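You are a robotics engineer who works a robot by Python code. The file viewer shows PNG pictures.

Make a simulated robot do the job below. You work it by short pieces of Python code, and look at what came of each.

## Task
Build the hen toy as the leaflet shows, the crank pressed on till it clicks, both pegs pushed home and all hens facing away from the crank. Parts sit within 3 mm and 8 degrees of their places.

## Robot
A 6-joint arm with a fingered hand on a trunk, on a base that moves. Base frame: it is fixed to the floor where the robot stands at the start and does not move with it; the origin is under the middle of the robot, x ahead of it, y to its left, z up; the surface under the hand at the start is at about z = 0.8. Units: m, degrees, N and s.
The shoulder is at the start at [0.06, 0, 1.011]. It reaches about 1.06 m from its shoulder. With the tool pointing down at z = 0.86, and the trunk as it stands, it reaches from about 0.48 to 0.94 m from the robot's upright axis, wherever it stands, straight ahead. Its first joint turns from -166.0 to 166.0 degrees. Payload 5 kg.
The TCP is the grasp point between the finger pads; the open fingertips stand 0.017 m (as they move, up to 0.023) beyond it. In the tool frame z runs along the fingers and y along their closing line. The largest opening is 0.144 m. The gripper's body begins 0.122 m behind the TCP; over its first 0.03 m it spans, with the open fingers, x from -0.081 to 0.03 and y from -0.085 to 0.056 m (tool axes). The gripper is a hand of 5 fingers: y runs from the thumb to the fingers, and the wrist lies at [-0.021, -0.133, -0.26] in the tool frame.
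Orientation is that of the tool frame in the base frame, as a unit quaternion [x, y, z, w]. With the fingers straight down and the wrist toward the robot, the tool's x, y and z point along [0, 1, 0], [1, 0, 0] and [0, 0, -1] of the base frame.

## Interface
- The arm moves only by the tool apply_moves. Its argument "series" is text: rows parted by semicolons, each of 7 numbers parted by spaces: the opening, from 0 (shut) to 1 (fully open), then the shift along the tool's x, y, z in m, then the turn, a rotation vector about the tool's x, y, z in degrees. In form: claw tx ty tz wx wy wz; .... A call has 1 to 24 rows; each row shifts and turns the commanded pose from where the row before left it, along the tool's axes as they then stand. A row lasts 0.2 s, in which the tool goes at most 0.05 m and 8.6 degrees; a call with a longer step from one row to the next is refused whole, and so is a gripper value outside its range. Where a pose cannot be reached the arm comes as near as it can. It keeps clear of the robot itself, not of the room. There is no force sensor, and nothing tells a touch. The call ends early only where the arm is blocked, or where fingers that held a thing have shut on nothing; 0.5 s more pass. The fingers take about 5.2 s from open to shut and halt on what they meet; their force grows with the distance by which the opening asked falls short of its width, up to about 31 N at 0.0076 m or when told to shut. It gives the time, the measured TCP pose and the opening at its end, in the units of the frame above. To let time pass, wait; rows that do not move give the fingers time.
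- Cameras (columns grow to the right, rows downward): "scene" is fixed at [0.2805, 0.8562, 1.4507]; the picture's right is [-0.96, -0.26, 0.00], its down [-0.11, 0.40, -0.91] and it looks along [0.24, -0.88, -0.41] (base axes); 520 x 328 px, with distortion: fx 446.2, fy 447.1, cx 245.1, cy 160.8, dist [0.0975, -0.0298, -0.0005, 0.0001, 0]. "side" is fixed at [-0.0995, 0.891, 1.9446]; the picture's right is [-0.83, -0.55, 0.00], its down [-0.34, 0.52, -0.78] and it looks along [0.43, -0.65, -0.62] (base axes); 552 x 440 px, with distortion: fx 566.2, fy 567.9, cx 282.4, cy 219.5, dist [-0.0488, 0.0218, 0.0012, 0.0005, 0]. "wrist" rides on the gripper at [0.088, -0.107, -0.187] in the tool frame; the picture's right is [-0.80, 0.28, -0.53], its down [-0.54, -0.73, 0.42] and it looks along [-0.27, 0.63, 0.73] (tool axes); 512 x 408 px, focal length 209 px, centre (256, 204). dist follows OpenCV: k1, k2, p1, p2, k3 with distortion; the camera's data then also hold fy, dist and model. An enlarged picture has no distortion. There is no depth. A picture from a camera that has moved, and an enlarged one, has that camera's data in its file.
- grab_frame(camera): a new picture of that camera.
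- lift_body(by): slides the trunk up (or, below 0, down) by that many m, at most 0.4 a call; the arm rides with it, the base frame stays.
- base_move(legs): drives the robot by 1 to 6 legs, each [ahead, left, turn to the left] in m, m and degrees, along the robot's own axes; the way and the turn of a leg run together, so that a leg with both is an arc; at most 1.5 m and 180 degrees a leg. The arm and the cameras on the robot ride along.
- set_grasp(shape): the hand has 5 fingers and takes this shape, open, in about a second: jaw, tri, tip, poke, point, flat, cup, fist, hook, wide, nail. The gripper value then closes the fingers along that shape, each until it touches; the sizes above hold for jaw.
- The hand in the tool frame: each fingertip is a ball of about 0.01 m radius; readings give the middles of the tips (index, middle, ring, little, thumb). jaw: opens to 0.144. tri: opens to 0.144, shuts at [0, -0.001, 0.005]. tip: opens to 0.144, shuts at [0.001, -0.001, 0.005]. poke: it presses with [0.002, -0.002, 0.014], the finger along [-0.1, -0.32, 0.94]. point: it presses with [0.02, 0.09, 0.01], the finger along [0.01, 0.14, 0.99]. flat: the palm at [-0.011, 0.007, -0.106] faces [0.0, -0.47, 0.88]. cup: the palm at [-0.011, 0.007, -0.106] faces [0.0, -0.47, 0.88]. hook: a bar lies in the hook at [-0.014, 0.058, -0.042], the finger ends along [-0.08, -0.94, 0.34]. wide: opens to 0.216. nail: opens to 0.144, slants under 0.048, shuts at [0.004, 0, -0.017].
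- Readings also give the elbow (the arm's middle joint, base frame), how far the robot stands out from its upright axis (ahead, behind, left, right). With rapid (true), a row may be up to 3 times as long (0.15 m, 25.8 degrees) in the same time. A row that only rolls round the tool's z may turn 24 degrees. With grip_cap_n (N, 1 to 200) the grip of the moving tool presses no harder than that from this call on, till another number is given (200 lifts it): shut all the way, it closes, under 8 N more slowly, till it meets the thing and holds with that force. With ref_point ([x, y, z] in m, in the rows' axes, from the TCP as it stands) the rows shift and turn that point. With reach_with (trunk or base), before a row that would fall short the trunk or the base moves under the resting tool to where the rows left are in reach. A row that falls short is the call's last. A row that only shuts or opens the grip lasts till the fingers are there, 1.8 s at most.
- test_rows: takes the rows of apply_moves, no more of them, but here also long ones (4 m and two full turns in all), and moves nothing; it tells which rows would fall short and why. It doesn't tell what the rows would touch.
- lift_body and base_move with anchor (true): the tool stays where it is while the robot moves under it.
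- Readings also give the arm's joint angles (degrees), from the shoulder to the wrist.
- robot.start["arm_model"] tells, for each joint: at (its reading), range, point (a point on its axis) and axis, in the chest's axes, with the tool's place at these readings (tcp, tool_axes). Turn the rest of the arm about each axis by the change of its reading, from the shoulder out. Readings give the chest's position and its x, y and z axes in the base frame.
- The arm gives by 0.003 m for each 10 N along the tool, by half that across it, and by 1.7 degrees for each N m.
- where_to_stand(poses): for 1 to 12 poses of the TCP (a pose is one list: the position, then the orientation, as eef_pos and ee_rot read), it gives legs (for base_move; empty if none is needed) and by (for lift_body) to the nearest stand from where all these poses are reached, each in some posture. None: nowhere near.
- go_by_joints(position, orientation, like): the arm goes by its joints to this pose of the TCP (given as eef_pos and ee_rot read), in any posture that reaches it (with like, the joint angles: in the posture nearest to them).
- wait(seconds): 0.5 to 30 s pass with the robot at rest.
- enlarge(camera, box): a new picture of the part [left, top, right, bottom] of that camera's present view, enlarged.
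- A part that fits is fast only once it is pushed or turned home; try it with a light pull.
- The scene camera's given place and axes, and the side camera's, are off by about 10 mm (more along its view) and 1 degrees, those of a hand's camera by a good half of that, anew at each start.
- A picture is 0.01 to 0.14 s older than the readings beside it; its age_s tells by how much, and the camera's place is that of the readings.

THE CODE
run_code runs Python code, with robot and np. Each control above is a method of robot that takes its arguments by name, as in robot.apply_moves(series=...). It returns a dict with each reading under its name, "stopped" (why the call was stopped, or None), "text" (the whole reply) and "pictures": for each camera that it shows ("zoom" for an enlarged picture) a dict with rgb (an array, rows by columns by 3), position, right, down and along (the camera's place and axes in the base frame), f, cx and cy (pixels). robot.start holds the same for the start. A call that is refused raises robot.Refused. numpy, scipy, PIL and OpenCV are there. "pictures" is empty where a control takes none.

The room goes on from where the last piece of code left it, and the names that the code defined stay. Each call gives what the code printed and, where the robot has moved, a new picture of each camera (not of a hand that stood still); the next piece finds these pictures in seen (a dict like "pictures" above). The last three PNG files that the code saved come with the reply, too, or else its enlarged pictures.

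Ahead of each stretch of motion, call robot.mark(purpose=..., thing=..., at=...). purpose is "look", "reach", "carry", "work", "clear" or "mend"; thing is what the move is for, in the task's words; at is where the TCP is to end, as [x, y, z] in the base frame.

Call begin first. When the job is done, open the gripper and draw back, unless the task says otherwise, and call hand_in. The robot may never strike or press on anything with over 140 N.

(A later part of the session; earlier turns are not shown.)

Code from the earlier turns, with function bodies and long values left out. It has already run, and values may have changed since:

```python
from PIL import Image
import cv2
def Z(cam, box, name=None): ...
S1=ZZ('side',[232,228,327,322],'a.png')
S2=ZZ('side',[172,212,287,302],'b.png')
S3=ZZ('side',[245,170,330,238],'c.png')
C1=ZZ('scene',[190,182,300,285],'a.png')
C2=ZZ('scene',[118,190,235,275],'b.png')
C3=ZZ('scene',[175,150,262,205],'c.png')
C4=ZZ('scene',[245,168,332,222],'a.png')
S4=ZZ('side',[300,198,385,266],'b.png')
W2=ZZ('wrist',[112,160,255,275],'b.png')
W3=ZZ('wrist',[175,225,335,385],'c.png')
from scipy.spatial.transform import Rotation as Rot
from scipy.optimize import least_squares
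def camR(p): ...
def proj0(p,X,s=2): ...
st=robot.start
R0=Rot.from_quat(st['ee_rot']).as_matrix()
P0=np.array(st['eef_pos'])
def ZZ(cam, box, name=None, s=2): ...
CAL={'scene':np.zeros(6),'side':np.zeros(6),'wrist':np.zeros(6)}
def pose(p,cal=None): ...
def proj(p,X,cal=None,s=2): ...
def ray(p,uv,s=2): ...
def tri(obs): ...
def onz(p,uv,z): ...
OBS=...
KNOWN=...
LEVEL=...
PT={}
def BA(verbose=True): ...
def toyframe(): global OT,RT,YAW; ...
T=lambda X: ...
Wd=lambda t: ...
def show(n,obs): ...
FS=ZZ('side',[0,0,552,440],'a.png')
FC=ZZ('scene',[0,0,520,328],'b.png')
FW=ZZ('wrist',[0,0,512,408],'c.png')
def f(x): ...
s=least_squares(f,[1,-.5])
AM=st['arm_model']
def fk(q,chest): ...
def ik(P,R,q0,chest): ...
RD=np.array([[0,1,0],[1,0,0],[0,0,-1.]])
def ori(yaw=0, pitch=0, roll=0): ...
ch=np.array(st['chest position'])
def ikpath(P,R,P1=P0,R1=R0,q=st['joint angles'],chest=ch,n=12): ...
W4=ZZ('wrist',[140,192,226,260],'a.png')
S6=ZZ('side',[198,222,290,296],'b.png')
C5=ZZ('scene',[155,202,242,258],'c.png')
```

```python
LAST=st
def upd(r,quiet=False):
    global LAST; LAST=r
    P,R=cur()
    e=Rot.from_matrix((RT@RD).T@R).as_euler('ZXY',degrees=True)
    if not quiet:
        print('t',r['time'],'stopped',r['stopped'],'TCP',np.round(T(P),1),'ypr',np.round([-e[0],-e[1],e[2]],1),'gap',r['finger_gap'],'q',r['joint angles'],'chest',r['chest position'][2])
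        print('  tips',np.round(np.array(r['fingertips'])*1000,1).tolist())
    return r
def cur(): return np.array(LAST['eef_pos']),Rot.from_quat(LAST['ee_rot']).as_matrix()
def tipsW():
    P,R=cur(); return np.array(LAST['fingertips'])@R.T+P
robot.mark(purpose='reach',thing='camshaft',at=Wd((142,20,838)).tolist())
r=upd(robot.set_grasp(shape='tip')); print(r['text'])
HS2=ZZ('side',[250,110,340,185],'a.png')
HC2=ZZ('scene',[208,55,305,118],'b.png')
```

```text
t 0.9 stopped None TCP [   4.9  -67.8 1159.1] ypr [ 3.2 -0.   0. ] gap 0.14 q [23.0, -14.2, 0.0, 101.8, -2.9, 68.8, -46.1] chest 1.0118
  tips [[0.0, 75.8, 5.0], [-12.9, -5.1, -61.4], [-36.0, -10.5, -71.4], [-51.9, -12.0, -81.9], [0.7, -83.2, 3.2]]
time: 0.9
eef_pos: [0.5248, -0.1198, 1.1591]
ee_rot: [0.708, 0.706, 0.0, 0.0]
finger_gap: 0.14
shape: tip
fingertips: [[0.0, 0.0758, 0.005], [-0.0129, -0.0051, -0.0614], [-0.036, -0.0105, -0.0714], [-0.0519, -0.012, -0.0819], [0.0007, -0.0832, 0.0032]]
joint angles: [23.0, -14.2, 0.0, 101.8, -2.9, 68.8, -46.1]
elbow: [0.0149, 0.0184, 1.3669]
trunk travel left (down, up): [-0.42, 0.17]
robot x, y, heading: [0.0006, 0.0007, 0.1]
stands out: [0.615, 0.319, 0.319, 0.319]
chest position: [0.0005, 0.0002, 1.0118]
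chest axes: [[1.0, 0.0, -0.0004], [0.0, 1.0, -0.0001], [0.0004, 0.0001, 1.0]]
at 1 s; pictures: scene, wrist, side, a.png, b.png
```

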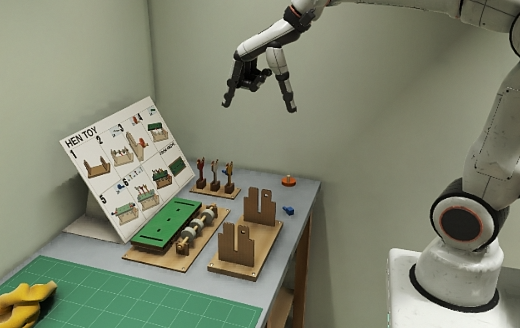

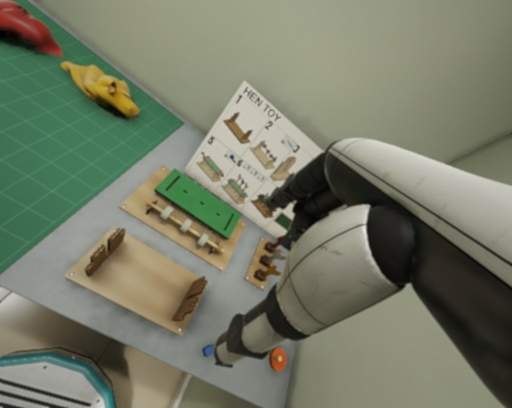

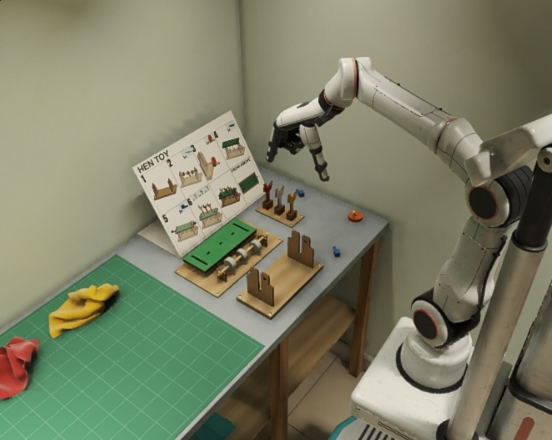

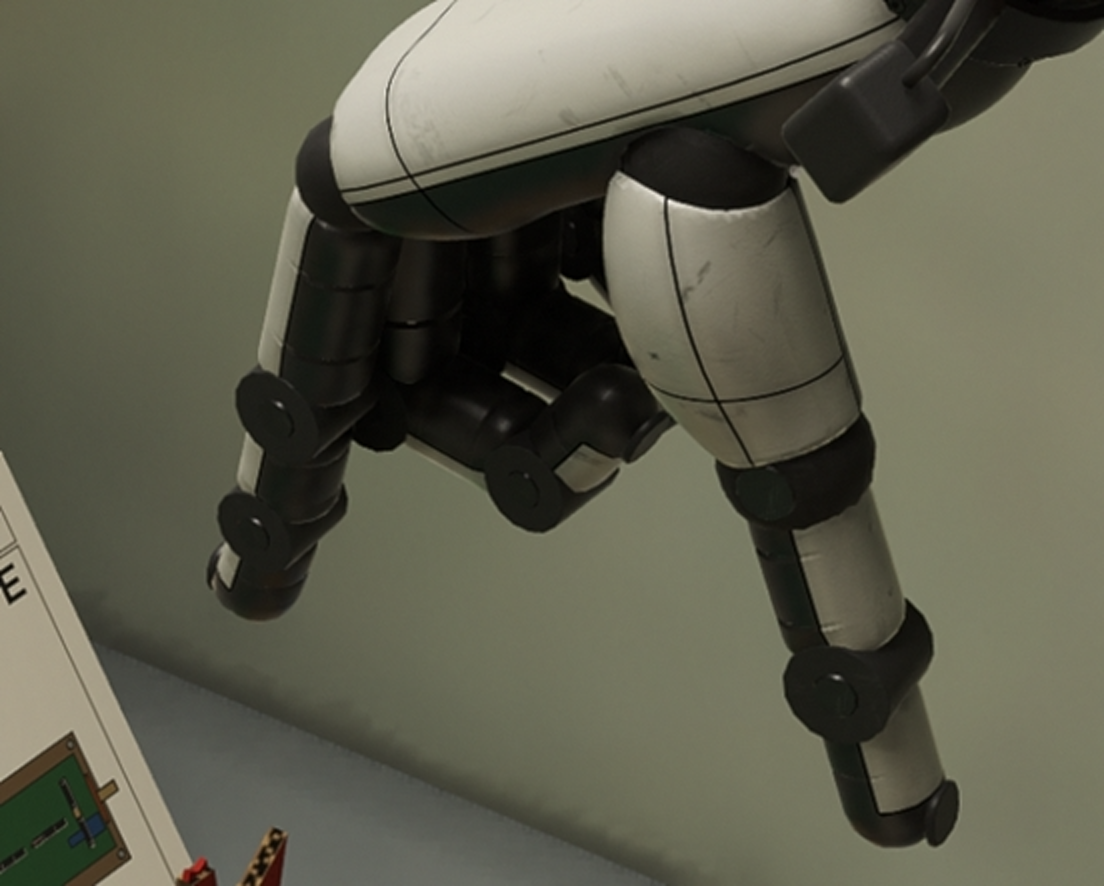

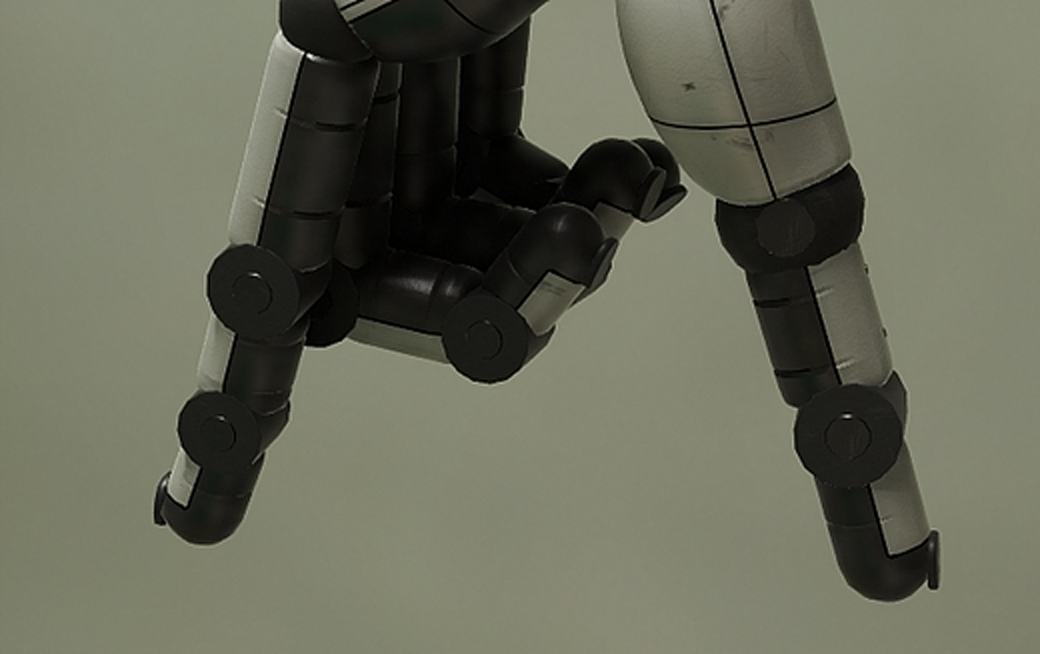

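```python
t=tipsW(); KNOWN+=[(HS2,(260,577),t[0]),(HS2,(891,798),t[4]),(HC2,(204,504),t[0]),(HC2,(887,555),t[4]),(HC2,(563,242),t[1])]
r=upd(robot.lift_body(by=-0.2))
def full(cam):
    p=robot.grab_frame(camera=cam)['pictures'][cam]; p['cam']=cam; return p
def look(cam,t,half_mm,name=None,s=2):
    # enlarged picture round the toy-frame point t
    p=full(cam); o,R=pose(p); c=(Wd(t)-o)@R
    x,y=c[0]/c[2],c[1]/c[2]; fy=p.get('fy',p['f'])
    if 'dist' in p:
        k=p['dist'];r2=x*x+y*y;g=1+k[0]*r2+k[1]*r2*r2;x*=g;y*=g
    u,v=p['f']*x+p['cx'],fy*y+p['cy']; H,Wi=p['rgb'].shape[:2]
    h=max(p['f']*half_mm/1000/c[2],Wi/20); h=min(h,Wi/2); hv=h*H/Wi
    u=np.clip(u,h,Wi-h);v=np.clip(v,hv,H-hv)
    z=ZZ(cam,[round(u-h),round(v-hv),round(u+h),round(v+hv)],name,s); z['tool']=cur(); z['tips']=np.array(LAST['fingertips']); return z
WA0=ZZ('wrist',[0,0,512,408],'a.png')
HS3=look('side',(0,-68,975),110,'b.png'); HC3=look('scene',(0,-68,975),110,'c.png')
t=tipsW(); print(proj(HS3,t),proj(HC3,t),proj(WA0,t))
```

```text
t 3.9 stopped None TCP [  5.5 -68.  959.3] ypr [ 3.4 -0.   0. ] gap 0.14 q [23.1, -14.2, 0.0, 101.9, -2.9, 68.8, -46.2] chest 0.8116
  tips [[-0.1, 76.0, 6.2], [-13.5, -6.4, -67.1], [-35.5, -10.5, -77.9], [-52.1, -12.0, -87.6], [0.7, -83.2, 3.2]]
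[[221.155  385.8189]
 [596.221  206.2553]
 [673.4061 114.0529]
 [724.6692  36.0784]
 [879.132  652.6435]] [[156.7812 369.5913]
 [544.4622  80.4083]
 [588.8347  -2.6957]
 [614.6006 -71.5361]
 [875.0716 453.0967]] [[548.2163 405.0061]
 [635.8175 493.7111]
 [696.4419 522.7433]
 [748.1184 541.1116]
 [458.9914 689.3023]]
at 4 s; pictures: scene, wrist, side, a.png, b.png, c.png
```

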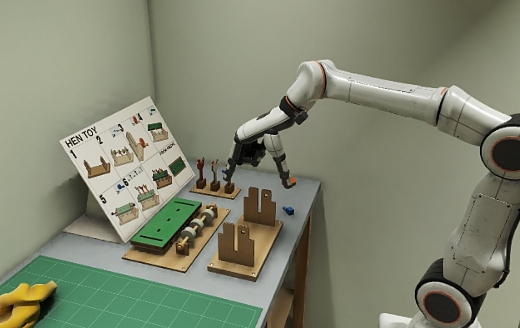

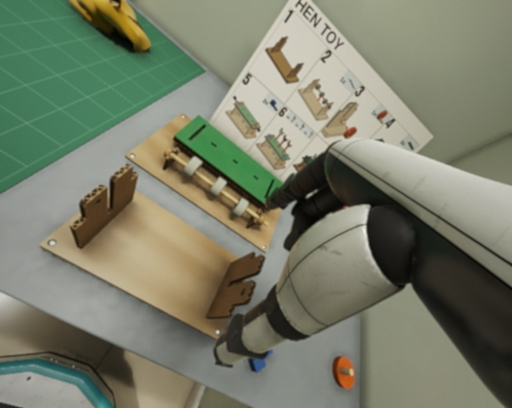

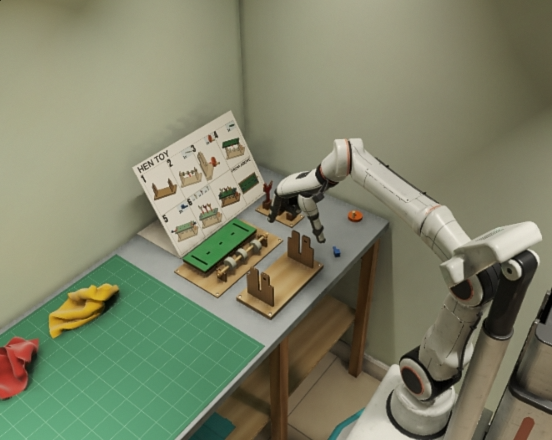

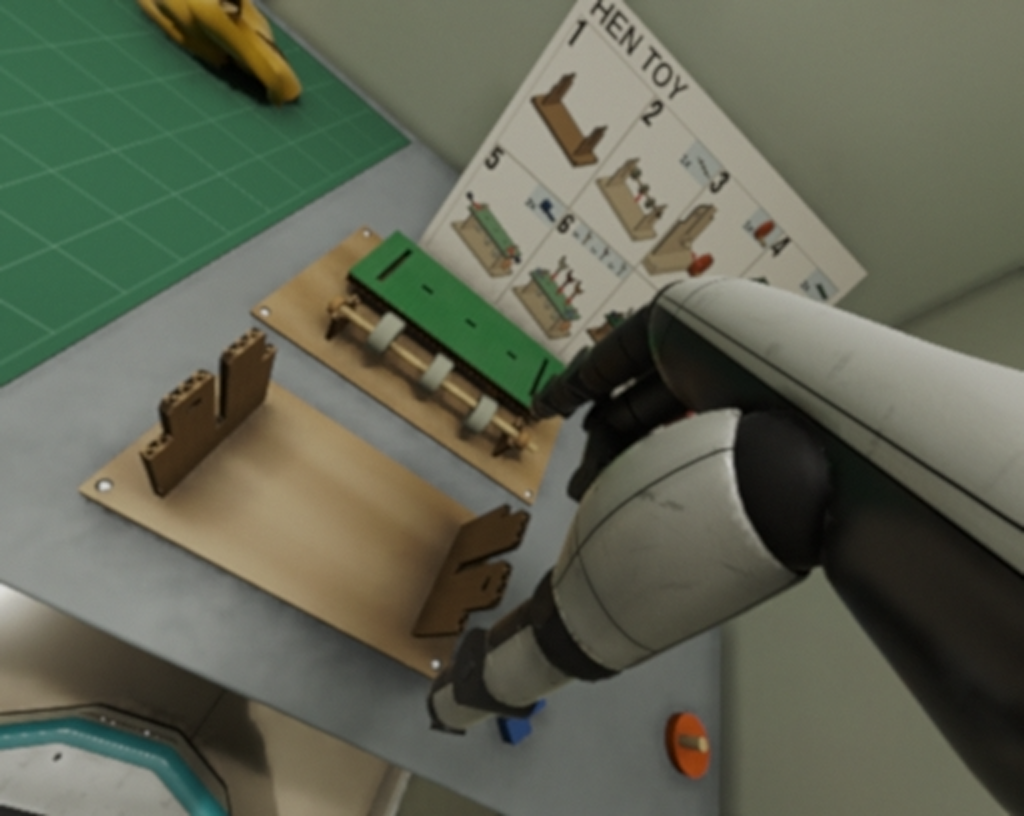

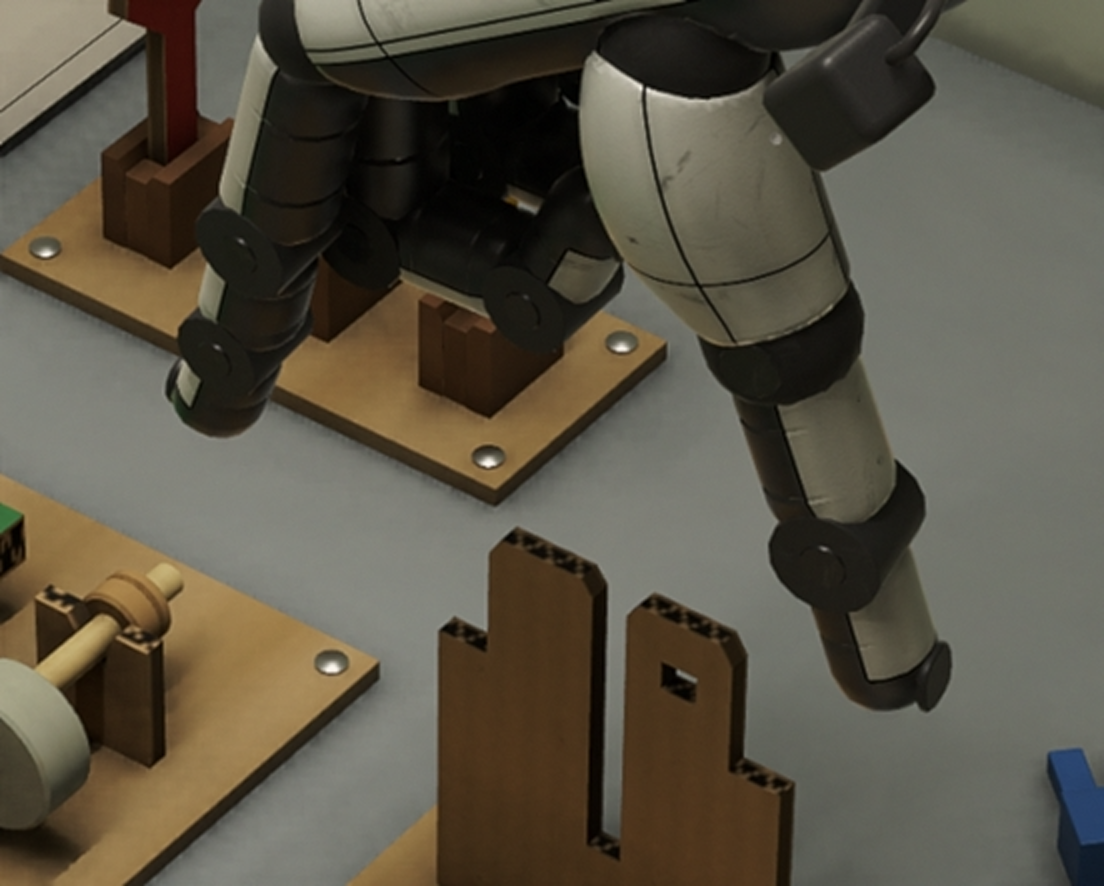

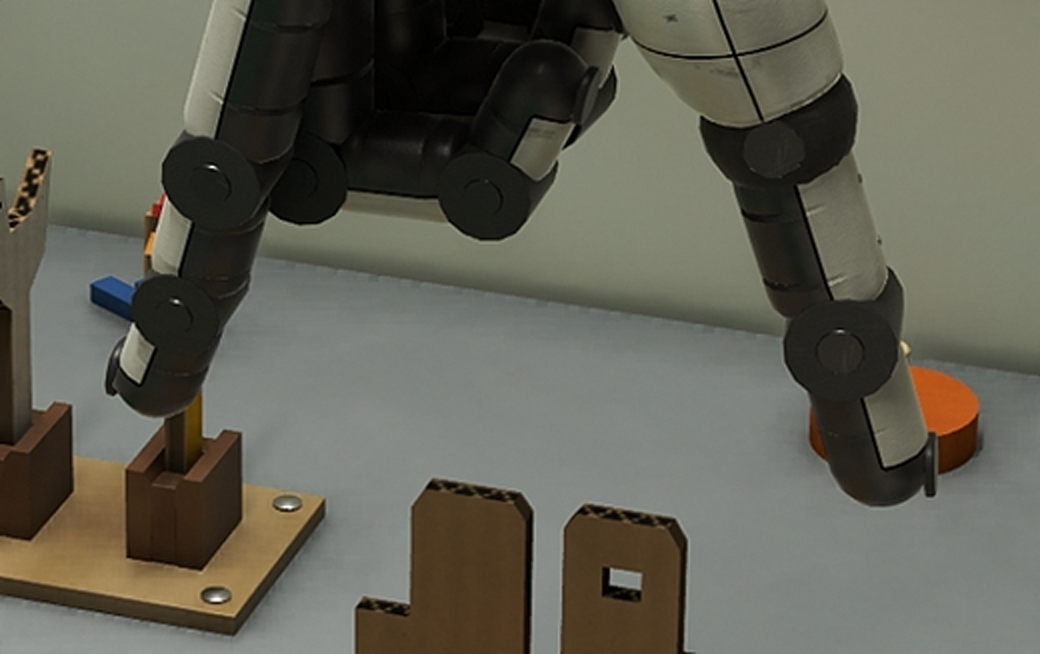

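```python
from scipy import ndimage as ndi
def inview(cam,X):
    p=full(cam); uv=proj(p,X,s=1)[0]; H,Wi=p['rgb'].shape[:2]; o,R=pose(p)
    return ((X-o)@R)[2]>0 and 8<uv[0]<Wi-8 and 8<uv[1]<H-8
def autopt(cam,n):
    X=PT[n]
    if not inview(cam,X): return None
    z=look(cam,T(X),10); im=z['rgb'].astype(float); im=cv2.GaussianBlur(im,(0,0),0.8)
    uv=proj(z,X,s=1)[0]; o,R=pose(z); pxmm=z['f']/((X-o)@R)[2]/1000
    yy,xx=np.mgrid[:im.shape[0],:im.shape[1]]; d=np.hypot(xx+.5-uv[0],yy+.5-uv[1])
    if n.startswith('L_h'):
        g=im[...,1]-im[...,0]; bg=np.median(g[d<14*pxmm]); m=g<bg*.5
        if bg<25: return None
    else:
        g=(im[...,0]-im[...,2])/(im[...,0]+im[...,2]+1); bg=np.percentile(g[d<8*pxmm],70); fg=np.percentile(g[d<4*pxmm],15); m=g<(bg+fg)/2
        if bg-fg<0.1: return None
    lab,k=ndi.label(ndi.binary_fill_holes(m)); best=None
    for i in range(1,k+1):
        mm=lab==i; a=mm.sum()/pxmm**2
        if not 10<a<140: continue
        c=np.array([xx[mm].mean()+.5,yy[mm].mean()+.5]); e=np.linalg.norm(c-uv)/pxmm
        if e<5 and (best is None or e<best[0]): best=(e,c,a)
    if best is None: return None
    return z,best[1]*2,best[0],best[2]
def collect(cam,names,sheet='a.png'):
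    out={};tiles=[]
    for n in names:
        a=autopt(cam,n)
        if a is None: continue
        z,c,e,ar=a; out[n]=(z,tuple(c)); print(cam,n,'err mm',round(e,2),'area',round(ar))
        t=cv2.getRectSubPix(z['rgb'],(60,60),(c[0]/2-.5,c[1]/2-.5)); t=cv2.resize(t,(120,120)); cv2.circle(t,(60,60),1,(255,0,0),-1); cv2.putText(t,n,(2,12),0,.4,(255,255,255)); tiles.append(t)
    if tiles and sheet: Image.fromarray(np.hstack(tiles)).save(sheet)
    return out
SCR=['B_nl','B_fl','B_nr','T_nl','T_fl','T_nr','H_nl','H_nr','H_fl']; LH=['L_h1','L_h2','L_h3']
o1=collect('wrist',SCR+LH,'a.png'); o2=collect('side',SCR+LH,'b.png'); o3=collect('scene',SCR+LH,'c.png')
```

```text
wrist B_nl err mm 2.13 area 57
wrist B_nr err mm 1.65 area 53
wrist T_nl err mm 1.37 area 43
wrist T_fl err mm 0.94 area 35
wrist T_nr err mm 1.12 area 35
wrist L_h1 err mm 1.14 area 61
wrist L_h2 err mm 0.98 area 58
wrist L_h3 err mm 0.81 area 57
side B_nl err mm 0.65 area 27
side B_fl err mm 0.24 area 29
side B_nr err mm 0.06 area 34
side T_nl err mm 0.15 area 28
side T_fl err mm 0.3 area 31
side T_nr err mm 0.25 area 26
side H_fl err mm 0.15 area 29
side L_h1 err mm 0.13 area 57
side L_h2 err mm 0.13 area 56
side L_h3 err mm 0.25 area 56
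scene B_nl err mm 0.61 area 23
scene B_fl err mm 0.26 area 26
scene B_nr err mm 0.06 area 26
scene T_nl err mm 0.37 area 25
scene T_fl err mm 0.17 area 28
scene T_nr err mm 0.39 area 21
scene H_nl err mm 0.46 area 20
scene H_nr err mm 0.25 area 22
scene H_fl err mm 0.15 area 22
scene L_h1 err mm 0.29 area 48
scene L_h2 err mm 0.49 area 46
scene L_h3 err mm 0.48 area 45
at 4 s; pictures: a.png, b.png, c.png
```

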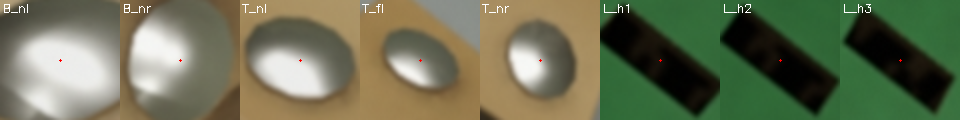

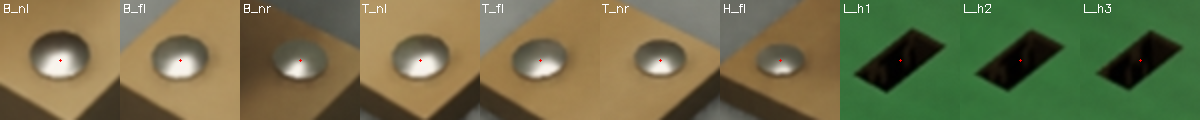

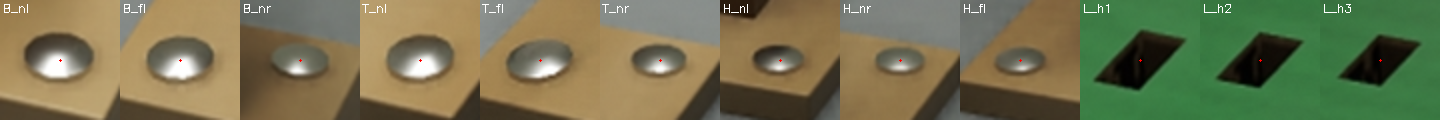

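```python
for o in (o1,o2,o3):
    for n in o: OBS[n].append(o[n])
OBS['leaf_tl']=[(FS,(268,340)),(FC,(125,280)),(FW,(489,162))]
OBS['leaf_tr']=[(FS,(464,228)),(FC,(304,190)),(WA0,(868,272))]
OBS['crank_top'].append((WA0,(703,744)))
t=tipsW(); KNOWN+=[(HS3,(220,393),t[0]),(HS3,(883,660),t[4]),(HC3,(160,372),t[0]),(HC3,(881,456),t[4]),(HC3,(546,83),t[1])]
def emm(p,X,uv,cal,dp=None):
    o,R=pose(p,cal)
    if dp is not None: o=o+dp[:3]; R=Rot.from_rotvec(dp[3:]).as_matrix()@R
    c=(X-o)@R
    e=np.array([c[0]-(uv[0]/2-p['cx'])/p['f']*c[2],c[1]-(uv[1]/2-p['cy'])/p['f']*c[2]])*1000
    return e, np.hypot(0.15,0.5*c[2]*1000/p['f'])
DP={}
def key(p): return tuple(np.round(p['position'],4)) if p['cam']=='wrist' else None
def BA(verbose=True):
    names=list(OBS); keys=sorted({key(p) for n in names for p,uv in OBS[n]}-{None}); N=18+3*len(names)
    x0=np.concatenate([CAL['scene'],CAL['side'],CAL['wrist']]+[PT.get(n,tri(OBS[n])) for n in names]+[DP.get(k,np.zeros(6)) for k in keys])
    def un(x): return {'scene':x[:6],'side':x[6:12],'wrist':x[12:18]},{n:x[18+3*i:21+3*i] for i,n in enumerate(names)},{k:x[N+6*i:N+6*i+6] for i,k in enumerate(keys)}
    def res(x):
        cal,P,dp=un(x);r=[]
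        for n in names:
            for p,uv in OBS[n]:
                e,s=emm(p,P[n],uv,cal,dp.get(key(p))); r+=list(e/s)
        for p,uv,X in KNOWN: r+=list(emm(p,X,uv,cal)[0]/0.7)
        for g in LEVEL:
            z=np.array([P[n][2] for n in g]); r+=list((z-z.mean())/0.00015)
        for c,k in (('scene',1),('side',1),('wrist',0.6)):
            r+=list(cal[c][:3]/(k*np.array([.008,.008,.018])))+list(cal[c][3:]/(k*0.012))
        for k in keys: r+=list(dp[k][:3]/0.0004)+list(dp[k][3:]/0.0015)
        return np.array(r)
    s=least_squares(res,x0,x_scale=0.001,loss='soft_l1',f_scale=2,max_nfev=12)
    cal,P,dp=un(s.x); CAL.update(cal); PT.update(P); DP.update(dp)
    cov=np.linalg.inv(s.jac.T@s.jac); sd=np.sqrt(np.diag(cov)); toyframe()
    print('cost',s.cost,len(s.fun))
    for i,c in enumerate(cal): print(c,cal[c][:3]*1000,np.degrees(cal[c][3:]),'sd',sd[6*i:6*i+3]*1000,np.degrees(sd[6*i+3:6*i+6]))
    if verbose:
        for i,n in enumerate(names): print(n,np.round(T(P[n]),1),np.round(sd[18+3*i:21+3*i]*1000,1),[round(float(np.linalg.norm(emm(p,P[n],uv,cal,dp.get(key(p)))[0])),1) for p,uv in OBS[n]])
        print([np.round(emm(p,X,uv,cal)[0],1).tolist() for p,uv,X in KNOWN])
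        for k in keys: print(k,np.round(dp[k][:3]*1000,2),np.round(np.degrees(dp[k][3:]),2))
BA()
```

```text
yaw -3.417345281687629 O [ 0.5242 -0.0523  0.    ]
cost 50.98028056203002 298
scene [ -2.5219 -11.5892 -26.1945] [ 0.0873 -0.2378 -0.5116] sd [3.07   1.3053 1.7979] [0.0659 0.1557 0.0798]
side [ 7.922  -0.3662 -4.4126] [-0.3829 -0.1245  0.0672] sd [3.6973 1.9554 2.3904] [0.0747 0.138  0.1056]
wrist [-1.3359 -2.5916 12.9894] [ 0.0352 -0.2126  0.1815] sd [0.9958 0.8871 0.8829] [0.1294 0.1261 0.1403]
B_nl [-52.3 117.5 815. ] [0.7 0.9 0.9] [0.4, 0.6, 0.2, 0.1, 0.3, 0.2]
B_fl [ 52.1 117.5 815.1] [0.8 0.9 0.9] [0.3, 0.1, 0.1, 0.1, 0.3, 0.1, 0.0]
B_nr [ -52.1 -117.5  815.1] [0.6 1.1 0.9] [0.3, 0.3, 0.1, 0.5, 0.2, 0.1, 0.1, 0.1]
T_nl [113.3 142.6 806.2] [0.8 0.9 0.9] [0.1, 0.4, 0.2, 0.1, 0.1, 0.1, 0.2]
T_fl [267.7 142.6 806.3] [1.  1.1 0.9] [0.1, 0.3, 0.8, 0.0, 0.1, 0.1]
T_nr [ 113.3 -142.3  806.2] [0.7 1.1 0.9] [0.1, 0.4, 0.4, 0.1, 0.5, 0.1, 0.2, 0.1]
T_fr [ 267.6 -142.4  806.2] [0.9 1.3 0.9] [0.1, 0.2]
H_nl [ 128.  -222.9  806.5] [0.8 1.3 1. ] [0.1, 0.4, 0.1, 0.2]
H_nr [ 128.2 -277.1  806.5] [0.9 1.4 1. ] [0.1, 0.2, 0.4, 0.1]
H_fl [ 262.5 -223.   806.5] [1.  1.5 1. ] [0.2, 0.2, 0.9, 0.0, 0.0]
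crank_top [ -13.6 -366.   835. ] [1.1 1.6 1.1] [0.1, 0.0, 0.1, 0.3]
L_nl [181.  116.  833.3] [0.9 1.  0.9] [0.2, 0.2, 0.5]
L_fl [269.2 116.5 833.3] [1.  1.2 0.9] [0.6, 0.2, 0.8]
L_nr [ 181.3 -115.9  833.4] [0.7 1.2 0.9] [0.2, 0.4, 0.5]
L_fr [ 269.  -116.2  833.3] [0.9 1.3 0.9] [0.1, 0.2, 0.4]
L_h1 [225.7  54.2 833.4] [0.8 1.1 0.9] [0.2, 0.4, 0.3, 0.1, 0.2, 0.1]
L_h2 [225.8   0.  833.4] [0.8 1.1 0.9] [0.2, 0.2, 0.5, 0.1, 0.1, 0.2]
L_h3 [225.8 -54.2 833.4] [0.7 1.1 0.9] [0.1, 0.2, 0.7, 0.0, 0.1, 0.1]
Bc_nl [-60.1 124.7 813.8] [0.7 1.  0.9] [0.2, 0.1, 0.1]
Bc_fl [ 60.2 125.1 813.8] [0.8 0.9 0.9] [0.1, 0.2, 0.2]
Bc_nr [ -59.6 -125.8  813.8] [0.6 1.1 0.9] [0.2, 0.4, 0.3]
leaf_tl [ 450.6   98.1 1065.9] [2.  1.9 1.4] [0.6, 1.3, 1.7]
leaf_tr [ 446.5 -319.4 1067.5] [2.7 3.  1.4] [1.1, 0.8, 0.1]
[[-0.1, 1.3], [0.0, 0.4], [-0.1, -0.5], [0.4, 0.5], [0.2, 1.1], [-0.1, 0.6], [-0.3, -0.2], [0.2, 0.0], [0.6, -0.3], [0.1, 0.5], [0.8, -0.7], [-0.3, 0.1], [0.7, -2.7], [0.3, -1.0], [-0.6, -0.9], [-0.6, 0.1], [-1.0, -0.1], [-0.2, -0.0]]
(np.float64(0.4171), np.float64(-0.0315), np.float64(1.1463)) [ 0.34 -0.06 -0.26] [ 0.03 -0.05 -0.02]
(np.float64(0.4185), np.float64(-0.0322), np.float64(1.3469)) [-0.3   0.06  0.25] [-0.    0.05  0.02]
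at 4 s; pictures: none, as the robot has not moved
```

```python
from scipy.spatial.transform import Slerp
CMD={'P':cur()[0],'R':cur()[1],'g':1.0}
def rows_for(wps,step=30,ang=7,blend=25,ease=True,minrows=1):
    # wps: (toy mm, R or None, claw or None); corners are rounded
    Ps=[CMD['P']];Rs=[CMD['R']];gs=[CMD['g']]
    for t,R,g in wps:
        Ps.append(Wd(t));Rs.append(Rs[-1] if R is None else R);gs.append(gs[-1] if g is None else g)
    L=[max(np.linalg.norm(Ps[i+1]-Ps[i])*1000/step,np.degrees(Rot.from_matrix(Rs[i].T@Rs[i+1]).magnitude())/ang,1e-3) for i in range(len(wps))]
    s=np.r_[0,np.cumsum(L)]; sl=Slerp(s,Rot.from_matrix(np.array(Rs))); Ps=np.array(Ps)
    lin=lambda x:np.array([np.interp(x,s,Ps[:,k]) for k in range(3)])
    def pos(x):
        for i in range(1,len(s)-1):
            b=min(blend/step,L[i-1]/2,L[i]/2)
            if abs(x-s[i])<b:
                k=(x-s[i]+b)/(2*b); return (1-k)**2*lin(s[i]-b)+2*k*(1-k)*Ps[i]+k*k*lin(s[i]+b)
        return lin(x)
    n=max(int(np.ceil(s[-1]+(1.4 if ease and s[-1]>2 else 0))),minrows); w=np.ones(n)
    if ease and s[-1]>2: w[0]=.55; w[-2]=.75; w[-1]=.35
    xs=np.minimum(np.cumsum(w)/w.sum()*s[-1],s[-1])
    return [(pos(x),sl(x).as_matrix(),float(np.interp(x,s,gs))) for x in xs]
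def totext(seq,P,R):
    out=[]
    for p,r,g in seq:
        d=R.T@(p-P); w=np.degrees(Rot.from_matrix(R.T@r).as_rotvec()); out.append('%.4f %.5f %.5f %.5f %.3f %.3f %.3f'%(g,*d,*w)); P,R=p,r
    return '; '.join(out)
def run(seq,**kw):
    for i in range(0,len(seq),24):
        part=seq[i:i+24]
        r=robot.apply_moves(series=totext(part,CMD['P'],CMD['R']),**kw); upd(r)
        CMD.update(P=part[-1][0],R=part[-1][1],g=part[-1][2])
        print('  off cmd',np.round(T(cur()[0])-T(CMD['P']),1),np.round(np.degrees(Rot.from_matrix(CMD['R'].T@cur()[1]).as_rotvec()),2))
        if r['stopped']: print(r['text']); break
    return r
def go(wps,step=30,ang=7,blend=25,ease=True,minrows=1,**kw): return run(rows_for(wps,step,ang,blend,ease,minrows),**kw)
def test(wps,**kw):
    seq=rows_for(wps,**kw); q=LAST['joint angles']; c=np.array(LAST['chest position']); Q=[];V=[]
    for p,r,g in seq:
        q,e=ik(p,r,q,c);Q.append(q);V.append(T(fk(q,c)[2][5]))
    Q=np.array(Q); print('rows',len(seq),'q end',np.round(Q[-1]),'max dq',np.round(np.abs(np.diff(np.vstack([LAST['joint angles'],Q]),axis=0)).max(0)),'min|q5|',np.round(np.abs(Q[:,5]).min()),'wrist min v,z',np.round(np.min(V,0)[1:]))
    sub=seq if len(seq)<=24 else [seq[int(i)] for i in np.linspace(0,len(seq)-1,24)]
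    print(robot.test_rows(series=totext(sub,CMD['P'],CMD['R']))['text'])
def hold(g,n=1,**kw): return run([(CMD['P'],CMD['R'],g)]*n,**kw)
wp=[((100,10,945),ori(),0.4),((142,22,880),ori(),0.18)]
test(wp,step=12)
r=go(wp,step=10)
A=look('wrist',(142,22,850),70,'a.png');B=look('side',(142,22,860),100,'b.png');C=look('scene',(142,22,860),90,'c.png')
t=tipsW(); print(T(t[[0,4]]),proj(A,t[[0,4]]),proj(B,t[[0,4]]),proj(C,t[[0,4]]))
```

```text
rows 19 q end [  6.   4.   0.  94. -11.  52. -18.] max dq [2. 1. 0. 1. 1. 1. 2.] min|q5| 52.0 wrist min v,z [ -92. 1140.]
every row is in reach
fingertips at the last pose, as now bent (base frame): [[0.742, -0.043, 0.874], [0.66, -0.051, 0.947], [0.654, -0.073, 0.958], [0.651, -0.09, 0.967], [0.584, -0.033, 0.877]]
t 9.4 stopped None TCP [142.   23.3 881.5] ypr [-0.1 -0.   0. ] gap 0.0268 q [6.2, 3.8, 0.0, 94.4, -11.5, 52.2, -17.5] chest 0.8116
  tips [[1.6, 22.1, 5.0], [-11.7, -4.9, -66.6], [-35.5, -10.5, -77.9], [-51.9, -12.2, -87.8], [0.1, -23.8, 4.0]]
  off cmd [0.  1.3 1.5] [0.   0.   0.15]
[[164.1313  24.8906 876.5   ]
 [118.2276  23.5086 877.5   ]] [[643.194  206.1783]
 [551.2338 533.9135]] [[441.5044 331.0826]
 [639.8672 424.6228]] [[397.121  226.0849]
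 [644.4827 264.0628]]
at 9 s; pictures: scene, wrist, side, a.png, b.png, c.png
```

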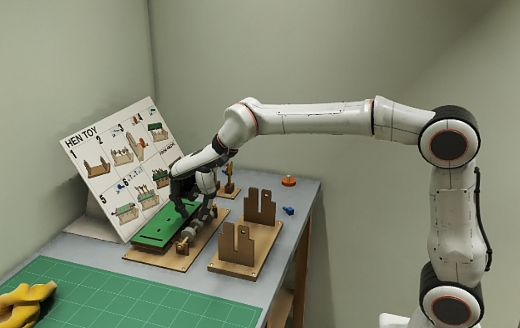

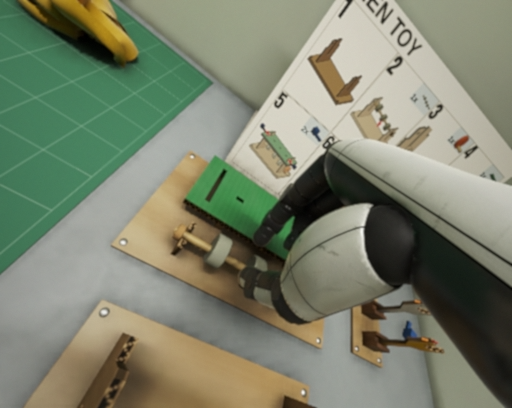

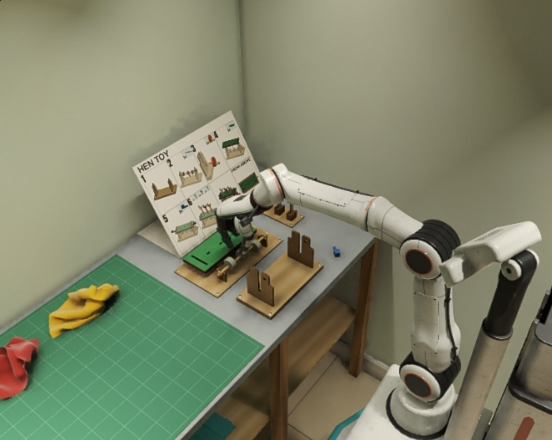

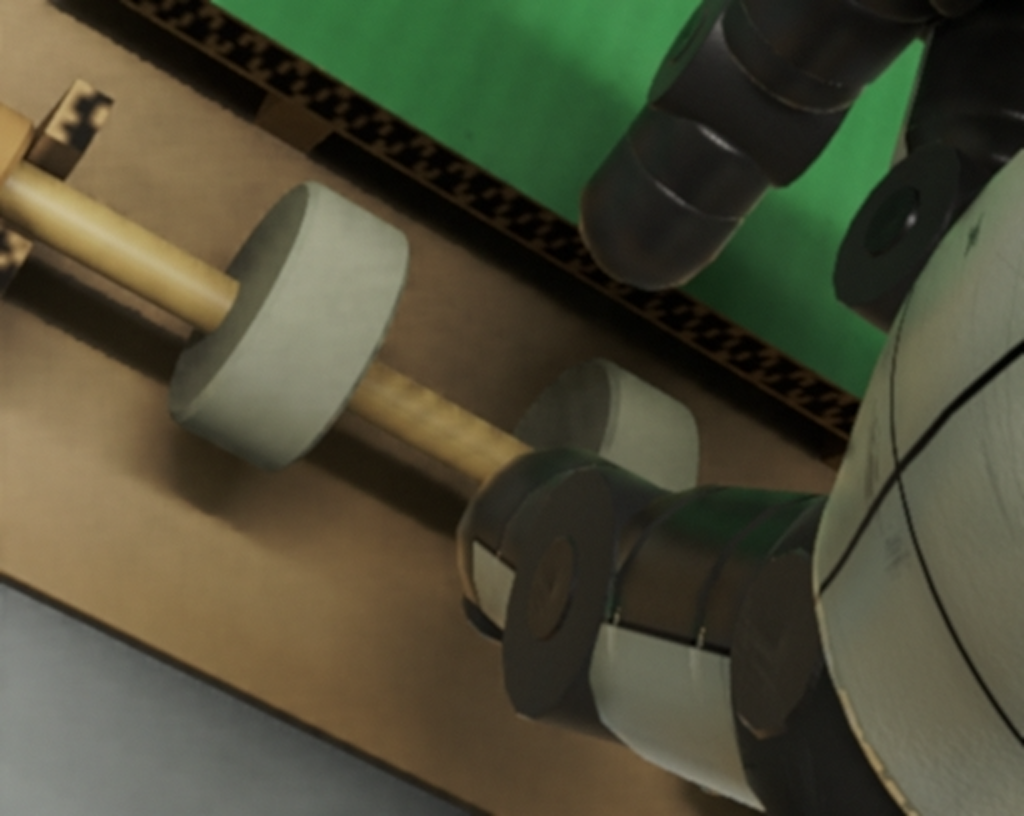

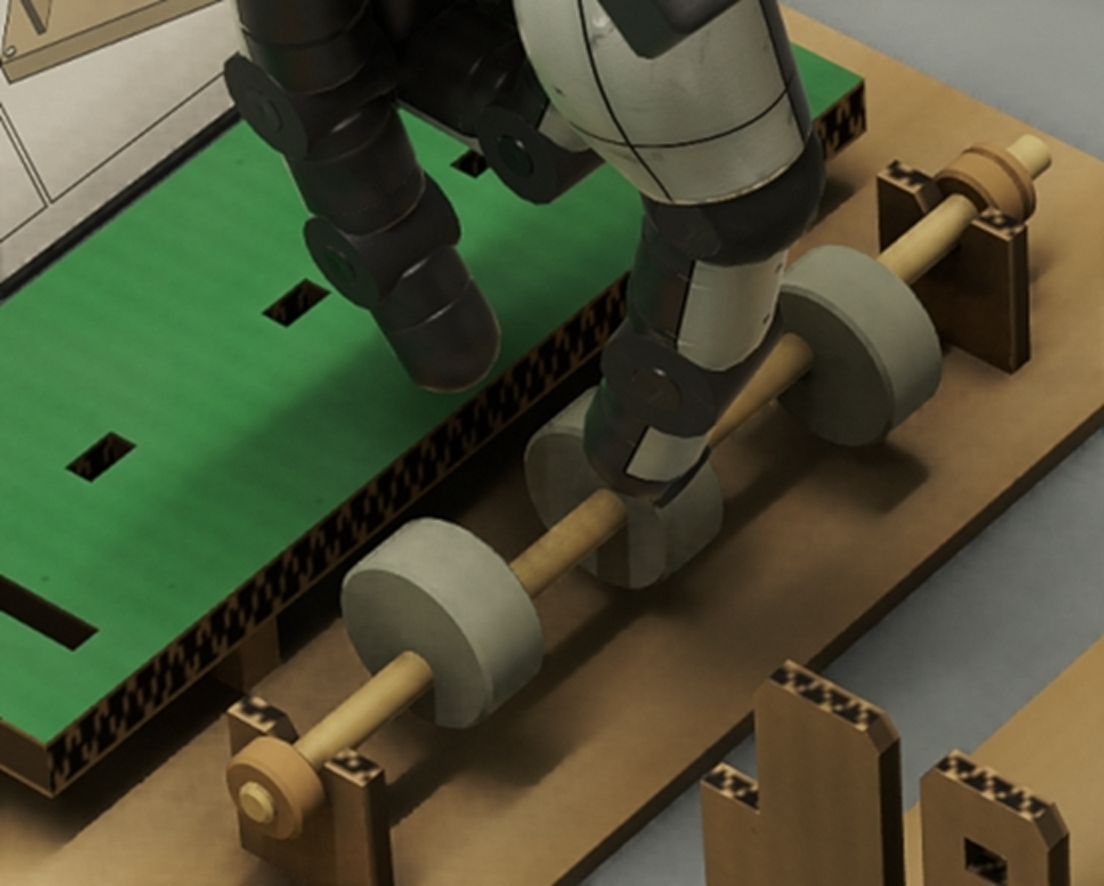

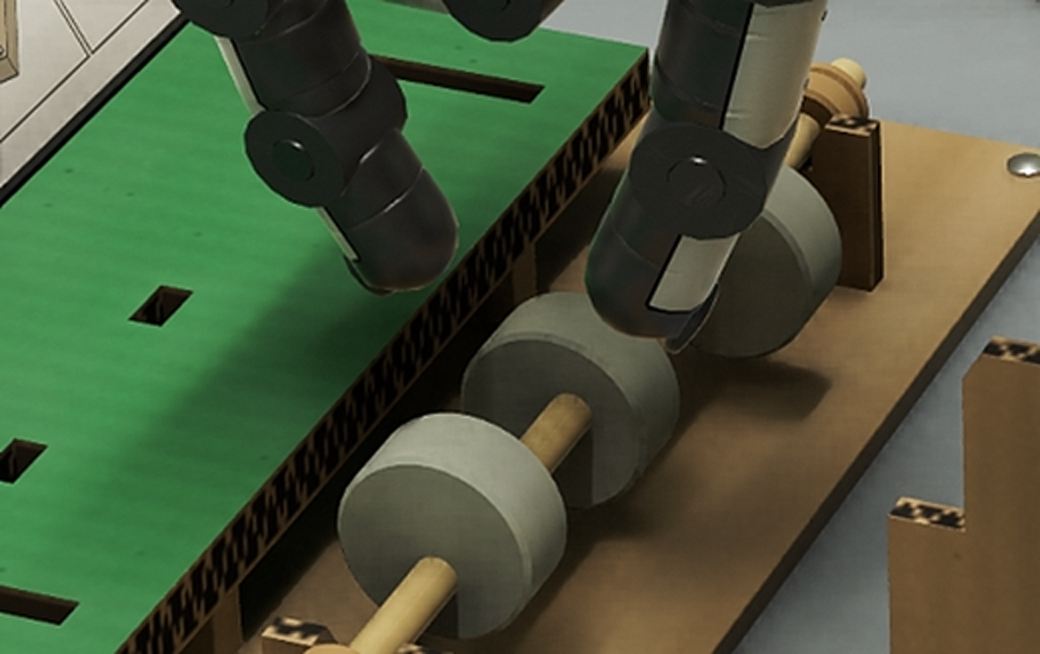

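```python
t=tipsW(); KNOWN+=[(B,(449,340),t[0]),(B,(640,437),t[4]),(C,(403,235),t[0]),(C,(647,277),t[4]),(A,(653,214),t[0])]
o1=collect('wrist',['B_fl','T_nl','T_fl','T_nr','H_nl','H_nr','L_h1'],'c.png')
for n in o1: OBS[n].append(o1[n])
BA()
```

```text
wrist B_fl err mm 1.37 area 49
wrist T_nl err mm 1.29 area 51
wrist T_fl err mm 1.54 area 38
wrist T_nr err mm 2.85 area 40
wrist H_nl err mm 3.27 area 34
wrist H_nr err mm 3.65 area 36
wrist L_h1 err mm 1.76 area 66
yaw -3.5926047303686097 O [ 0.5248 -0.0515  0.    ]
cost 61.71997785369279 328
scene [ -4.8948 -12.1668 -22.9422] [ 0.0861 -0.1288 -0.3668] sd [2.6499 1.2173 1.2747] [0.0613 0.1359 0.0589]
side [ 6.4279 -0.6845  0.3783] [-0.3781 -0.0838  0.2412] sd [3.2053 1.8142 1.7321] [0.0681 0.1195 0.0824]
wrist [-1.8951 -2.938  13.3382] [ 0.068  -0.1989  0.3968] sd [0.6315 0.6452 0.7241] [0.1131 0.0984 0.1218]
B_nl [-52.2 116.9 816.7] [0.5 0.7 0.7] [0.4, 0.6, 0.1, 0.1, 0.3, 0.2]
B_fl [ 52.  116.9 816.8] [0.5 0.7 0.7] [0.4, 0.1, 0.2, 0.1, 0.3, 0.2, 0.1, 0.2]
B_nr [ -52.  -116.9  816.8] [0.5 0.9 0.7] [0.2, 0.3, 0.1, 0.5, 0.2, 0.1, 0.1, 0.0]
T_nl [112.7 142.1 808.2] [0.6 0.7 0.7] [0.2, 0.4, 0.1, 0.1, 0.1, 0.1, 0.2, 0.1]
T_fl [266.6 142.1 808.5] [0.7 0.8 0.7] [0.2, 0.3, 0.8, 0.1, 0.2, 0.2, 0.1]
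T_nr [ 112.7 -141.4  808.3] [0.6 0.8 0.7] [0.2, 0.4, 0.5, 0.2, 0.4, 0.1, 0.2, 0.1, 0.1]
T_fr [ 266.4 -141.6  808.4] [0.8 1.  0.7] [0.2, 0.3]
H_nl [ 127.4 -221.7  808.6] [0.7 1.  0.8] [0.0, 0.4, 0.1, 0.2, 0.0]
H_nr [ 127.6 -275.6  808.6] [0.8 1.1 0.8] [0.1, 0.2, 0.4, 0.1, 0.0]
H_fl [ 261.5 -222.   808.6] [0.9 1.1 0.8] [0.1, 0.2, 0.9, 0.1, 0.0]
crank_top [ -13.6 -364.2  836.6] [1.  1.4 0.9] [0.1, 0.1, 0.1, 0.5]
L_nl [180.2 115.5 835.3] [0.6 0.7 0.7] [0.2, 0.2, 0.5]
L_fl [268.1 116.1 835.3] [0.7 0.8 0.7] [0.6, 0.2, 0.8]
L_nr [ 180.4 -115.3  835.4] [0.6 0.9 0.7] [0.2, 0.4, 0.5]
L_fr [ 267.9 -115.6  835.3] [0.7 0.9 0.7] [0.1, 0.2, 0.4]
L_h1 [224.7  54.  835.5] [0.6 0.7 0.7] [0.2, 0.4, 0.3, 0.1, 0.2, 0.1, 0.1]
L_h2 [224.8   0.1 835.4] [0.6 0.8 0.7] [0.2, 0.2, 0.5, 0.1, 0.1, 0.2]
L_h3 [224.8 -53.9 835.4] [0.6 0.8 0.7] [0.2, 0.2, 0.6, 0.0, 0.1, 0.1]
Bc_nl [-59.9 124.2 815.6] [0.5 0.8 0.7] [0.2, 0.0, 0.1]
Bc_fl [ 59.9 124.5 815.6] [0.6 0.7 0.7] [0.1, 0.2, 0.3]
Bc_nr [ -59.4 -125.2  815.5] [0.5 0.9 0.7] [0.3, 0.4, 0.4]
leaf_tl [ 448.6   97.5 1067.3] [1.8 1.7 1.3] [0.7, 1.3, 1.7]
leaf_tr [ 444.7 -318.5 1068.5] [2.5 2.7 1.3] [1.1, 0.8, 0.1]
[[-0.2, 1.4], [-0.1, 0.4], [-0.2, -0.5], [1.0, 0.4], [-0.0, 1.4], [-0.4, 0.8], [-0.6, 0.0], [0.5, -0.0], [0.5, -0.2], [0.6, 0.3], [0.6, -0.4], [0.0, 0.0], [0.7, -2.8], [0.5, -0.4], [0.3, -0.5], [-0.5, 0.9], [-0.3, 0.4], [0.1, 0.4], [-1.2, -0.5], [0.3, -1.1], [-1.0, -0.2], [-0.2, -0.9], [-0.7, -0.5]]
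(np.float64(0.4171), np.float64(-0.0315), np.float64(1.1463)) [ 0.3  -0.06  0.15] [-0.04 -0.09 -0.02]
(np.float64(0.4185), np.float64(-0.0322), np.float64(1.3469)) [-0.33 -0.09  0.14] [-0.07  0.06  0.01]
(np.float64(0.5649), np.float64(0.0567), np.float64(1.0689)) [-0.04 -0.07 -0.26] [ 0.09  0.02 -0.03]
at 9 s; pictures: c.png
```

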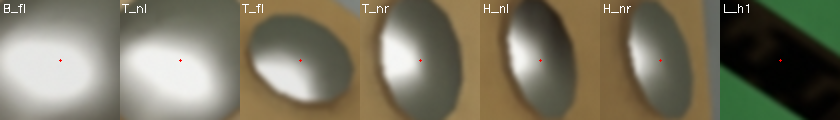

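```python
def circ(c,r,ax=1,n=40):
    a=np.linspace(0,2*np.pi,n); o=np.zeros((n,3)); i,j=[k for k in range(3) if k!=ax]; o[:,i]=r*np.cos(a);o[:,j]=r*np.sin(a); return o+np.array(c)
def draw(p,polys,name,col=(255,0,255),s=2,world=False):
    im=cv2.resize(p['rgb'],None,fx=s,fy=s,interpolation=cv2.INTER_CUBIC)
    im=(255*(im/255.)**0.75).astype(np.uint8)
    for pl in polys:
        uv=proj(p,np.array(pl) if world else Wd(pl),s=s)-.5
        cv2.polylines(im,[np.round(np.clip(uv,-5000,5000)*16).astype(np.int32)],False,col,1,cv2.LINE_AA,4)
    Image.fromarray(im).save(name)
def ballpoly(p,c,r):
    o,R=pose(p); d=T(c)-T(o); d/=np.linalg.norm(d); a=np.cross(d,[0,0,1.]);a/=np.linalg.norm(a);b=np.cross(d,a); th=np.linspace(0,2*np.pi,40)
    return T(c)+r*(np.outer(np.cos(th),a)+np.outer(np.sin(th),b))
def onplane(p,uv,ax,val):
    o,d=ray(p,uv); o=T(o); d=d@RT; return o+d*(val-o[ax])/d[ax]
show('shaft L end',[(S6,(240,635)),(C5,(295,529)),(B,(253,806))])
show('shaft R end',[(S6,(834,138)),(C5,(712,23)),(W4,(1002,712))])
show('base bottom nl',[(S1,(471,871)),(C1,(589,635))])
show('base bottom fl',[(S1,(144,682)),(C1,(280,566))])
for uv in [(120,247),(440,422)]: print(onplane(A,uv,2,834.8))
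for uv in [(205,195),(430,340),(655,493),(860,628)]: print(onplane(W4,uv,2,834.8))
for uv in [(360,450),(485,303),(575,197)]: print(onplane(C5,uv,2,834.8))
for uv in [(322,566),(480,436),(618,324)]: print(onplane(S6,uv,2,834.8))
def shaftm(u,v,z):
    m=[circ((u,v+y,z),3.8) for y in (104,95.5,61,47,7,-7,-47,-61,-95.5,-118.5)]+[circ((u,v+y,z),8) for y in (95.5,102.5,-95.5,-107)]
    return m
m=shaftm(140.6,0,834.8)
for p,n in ((A,'a.png'),(B,'b.png'),(C,'c.png')): draw(p,m+[ballpoly(p,t[0],9.2),ballpoly(p,t[4],10)],n)
```

```text
shaft L end [139.9 106.3 836.8] [0.2, 1.5, 1.4]
shaft R end [ 140.7 -117.6  836. ] [2.1, 1.8, 3.5]
base bottom nl [-60.2 124.3 802. ] [0.2, 0.2]
base bottom fl [ 59.5 124.6 801.7] [0.6, 0.5]
[141.1192  77.8159 834.8   ]
[141.7661  25.8986 834.8   ]
[141.7959  80.6031 834.8   ]
[142.0514  27.9995 834.8   ]
[140.7932 -28.075  834.8   ]
[140.4517 -80.9416 834.8   ]
[141.5731  73.2569 834.8   ]
[140.6543  12.4323 834.8   ]
[139.9657 -35.0869 834.8   ]
[141.3217  76.2383 834.8   ]
[140.7504  19.7833 834.8   ]
[139.8692 -31.1384 834.8   ]
at 9 s; pictures: a.png, b.png, c.png
```

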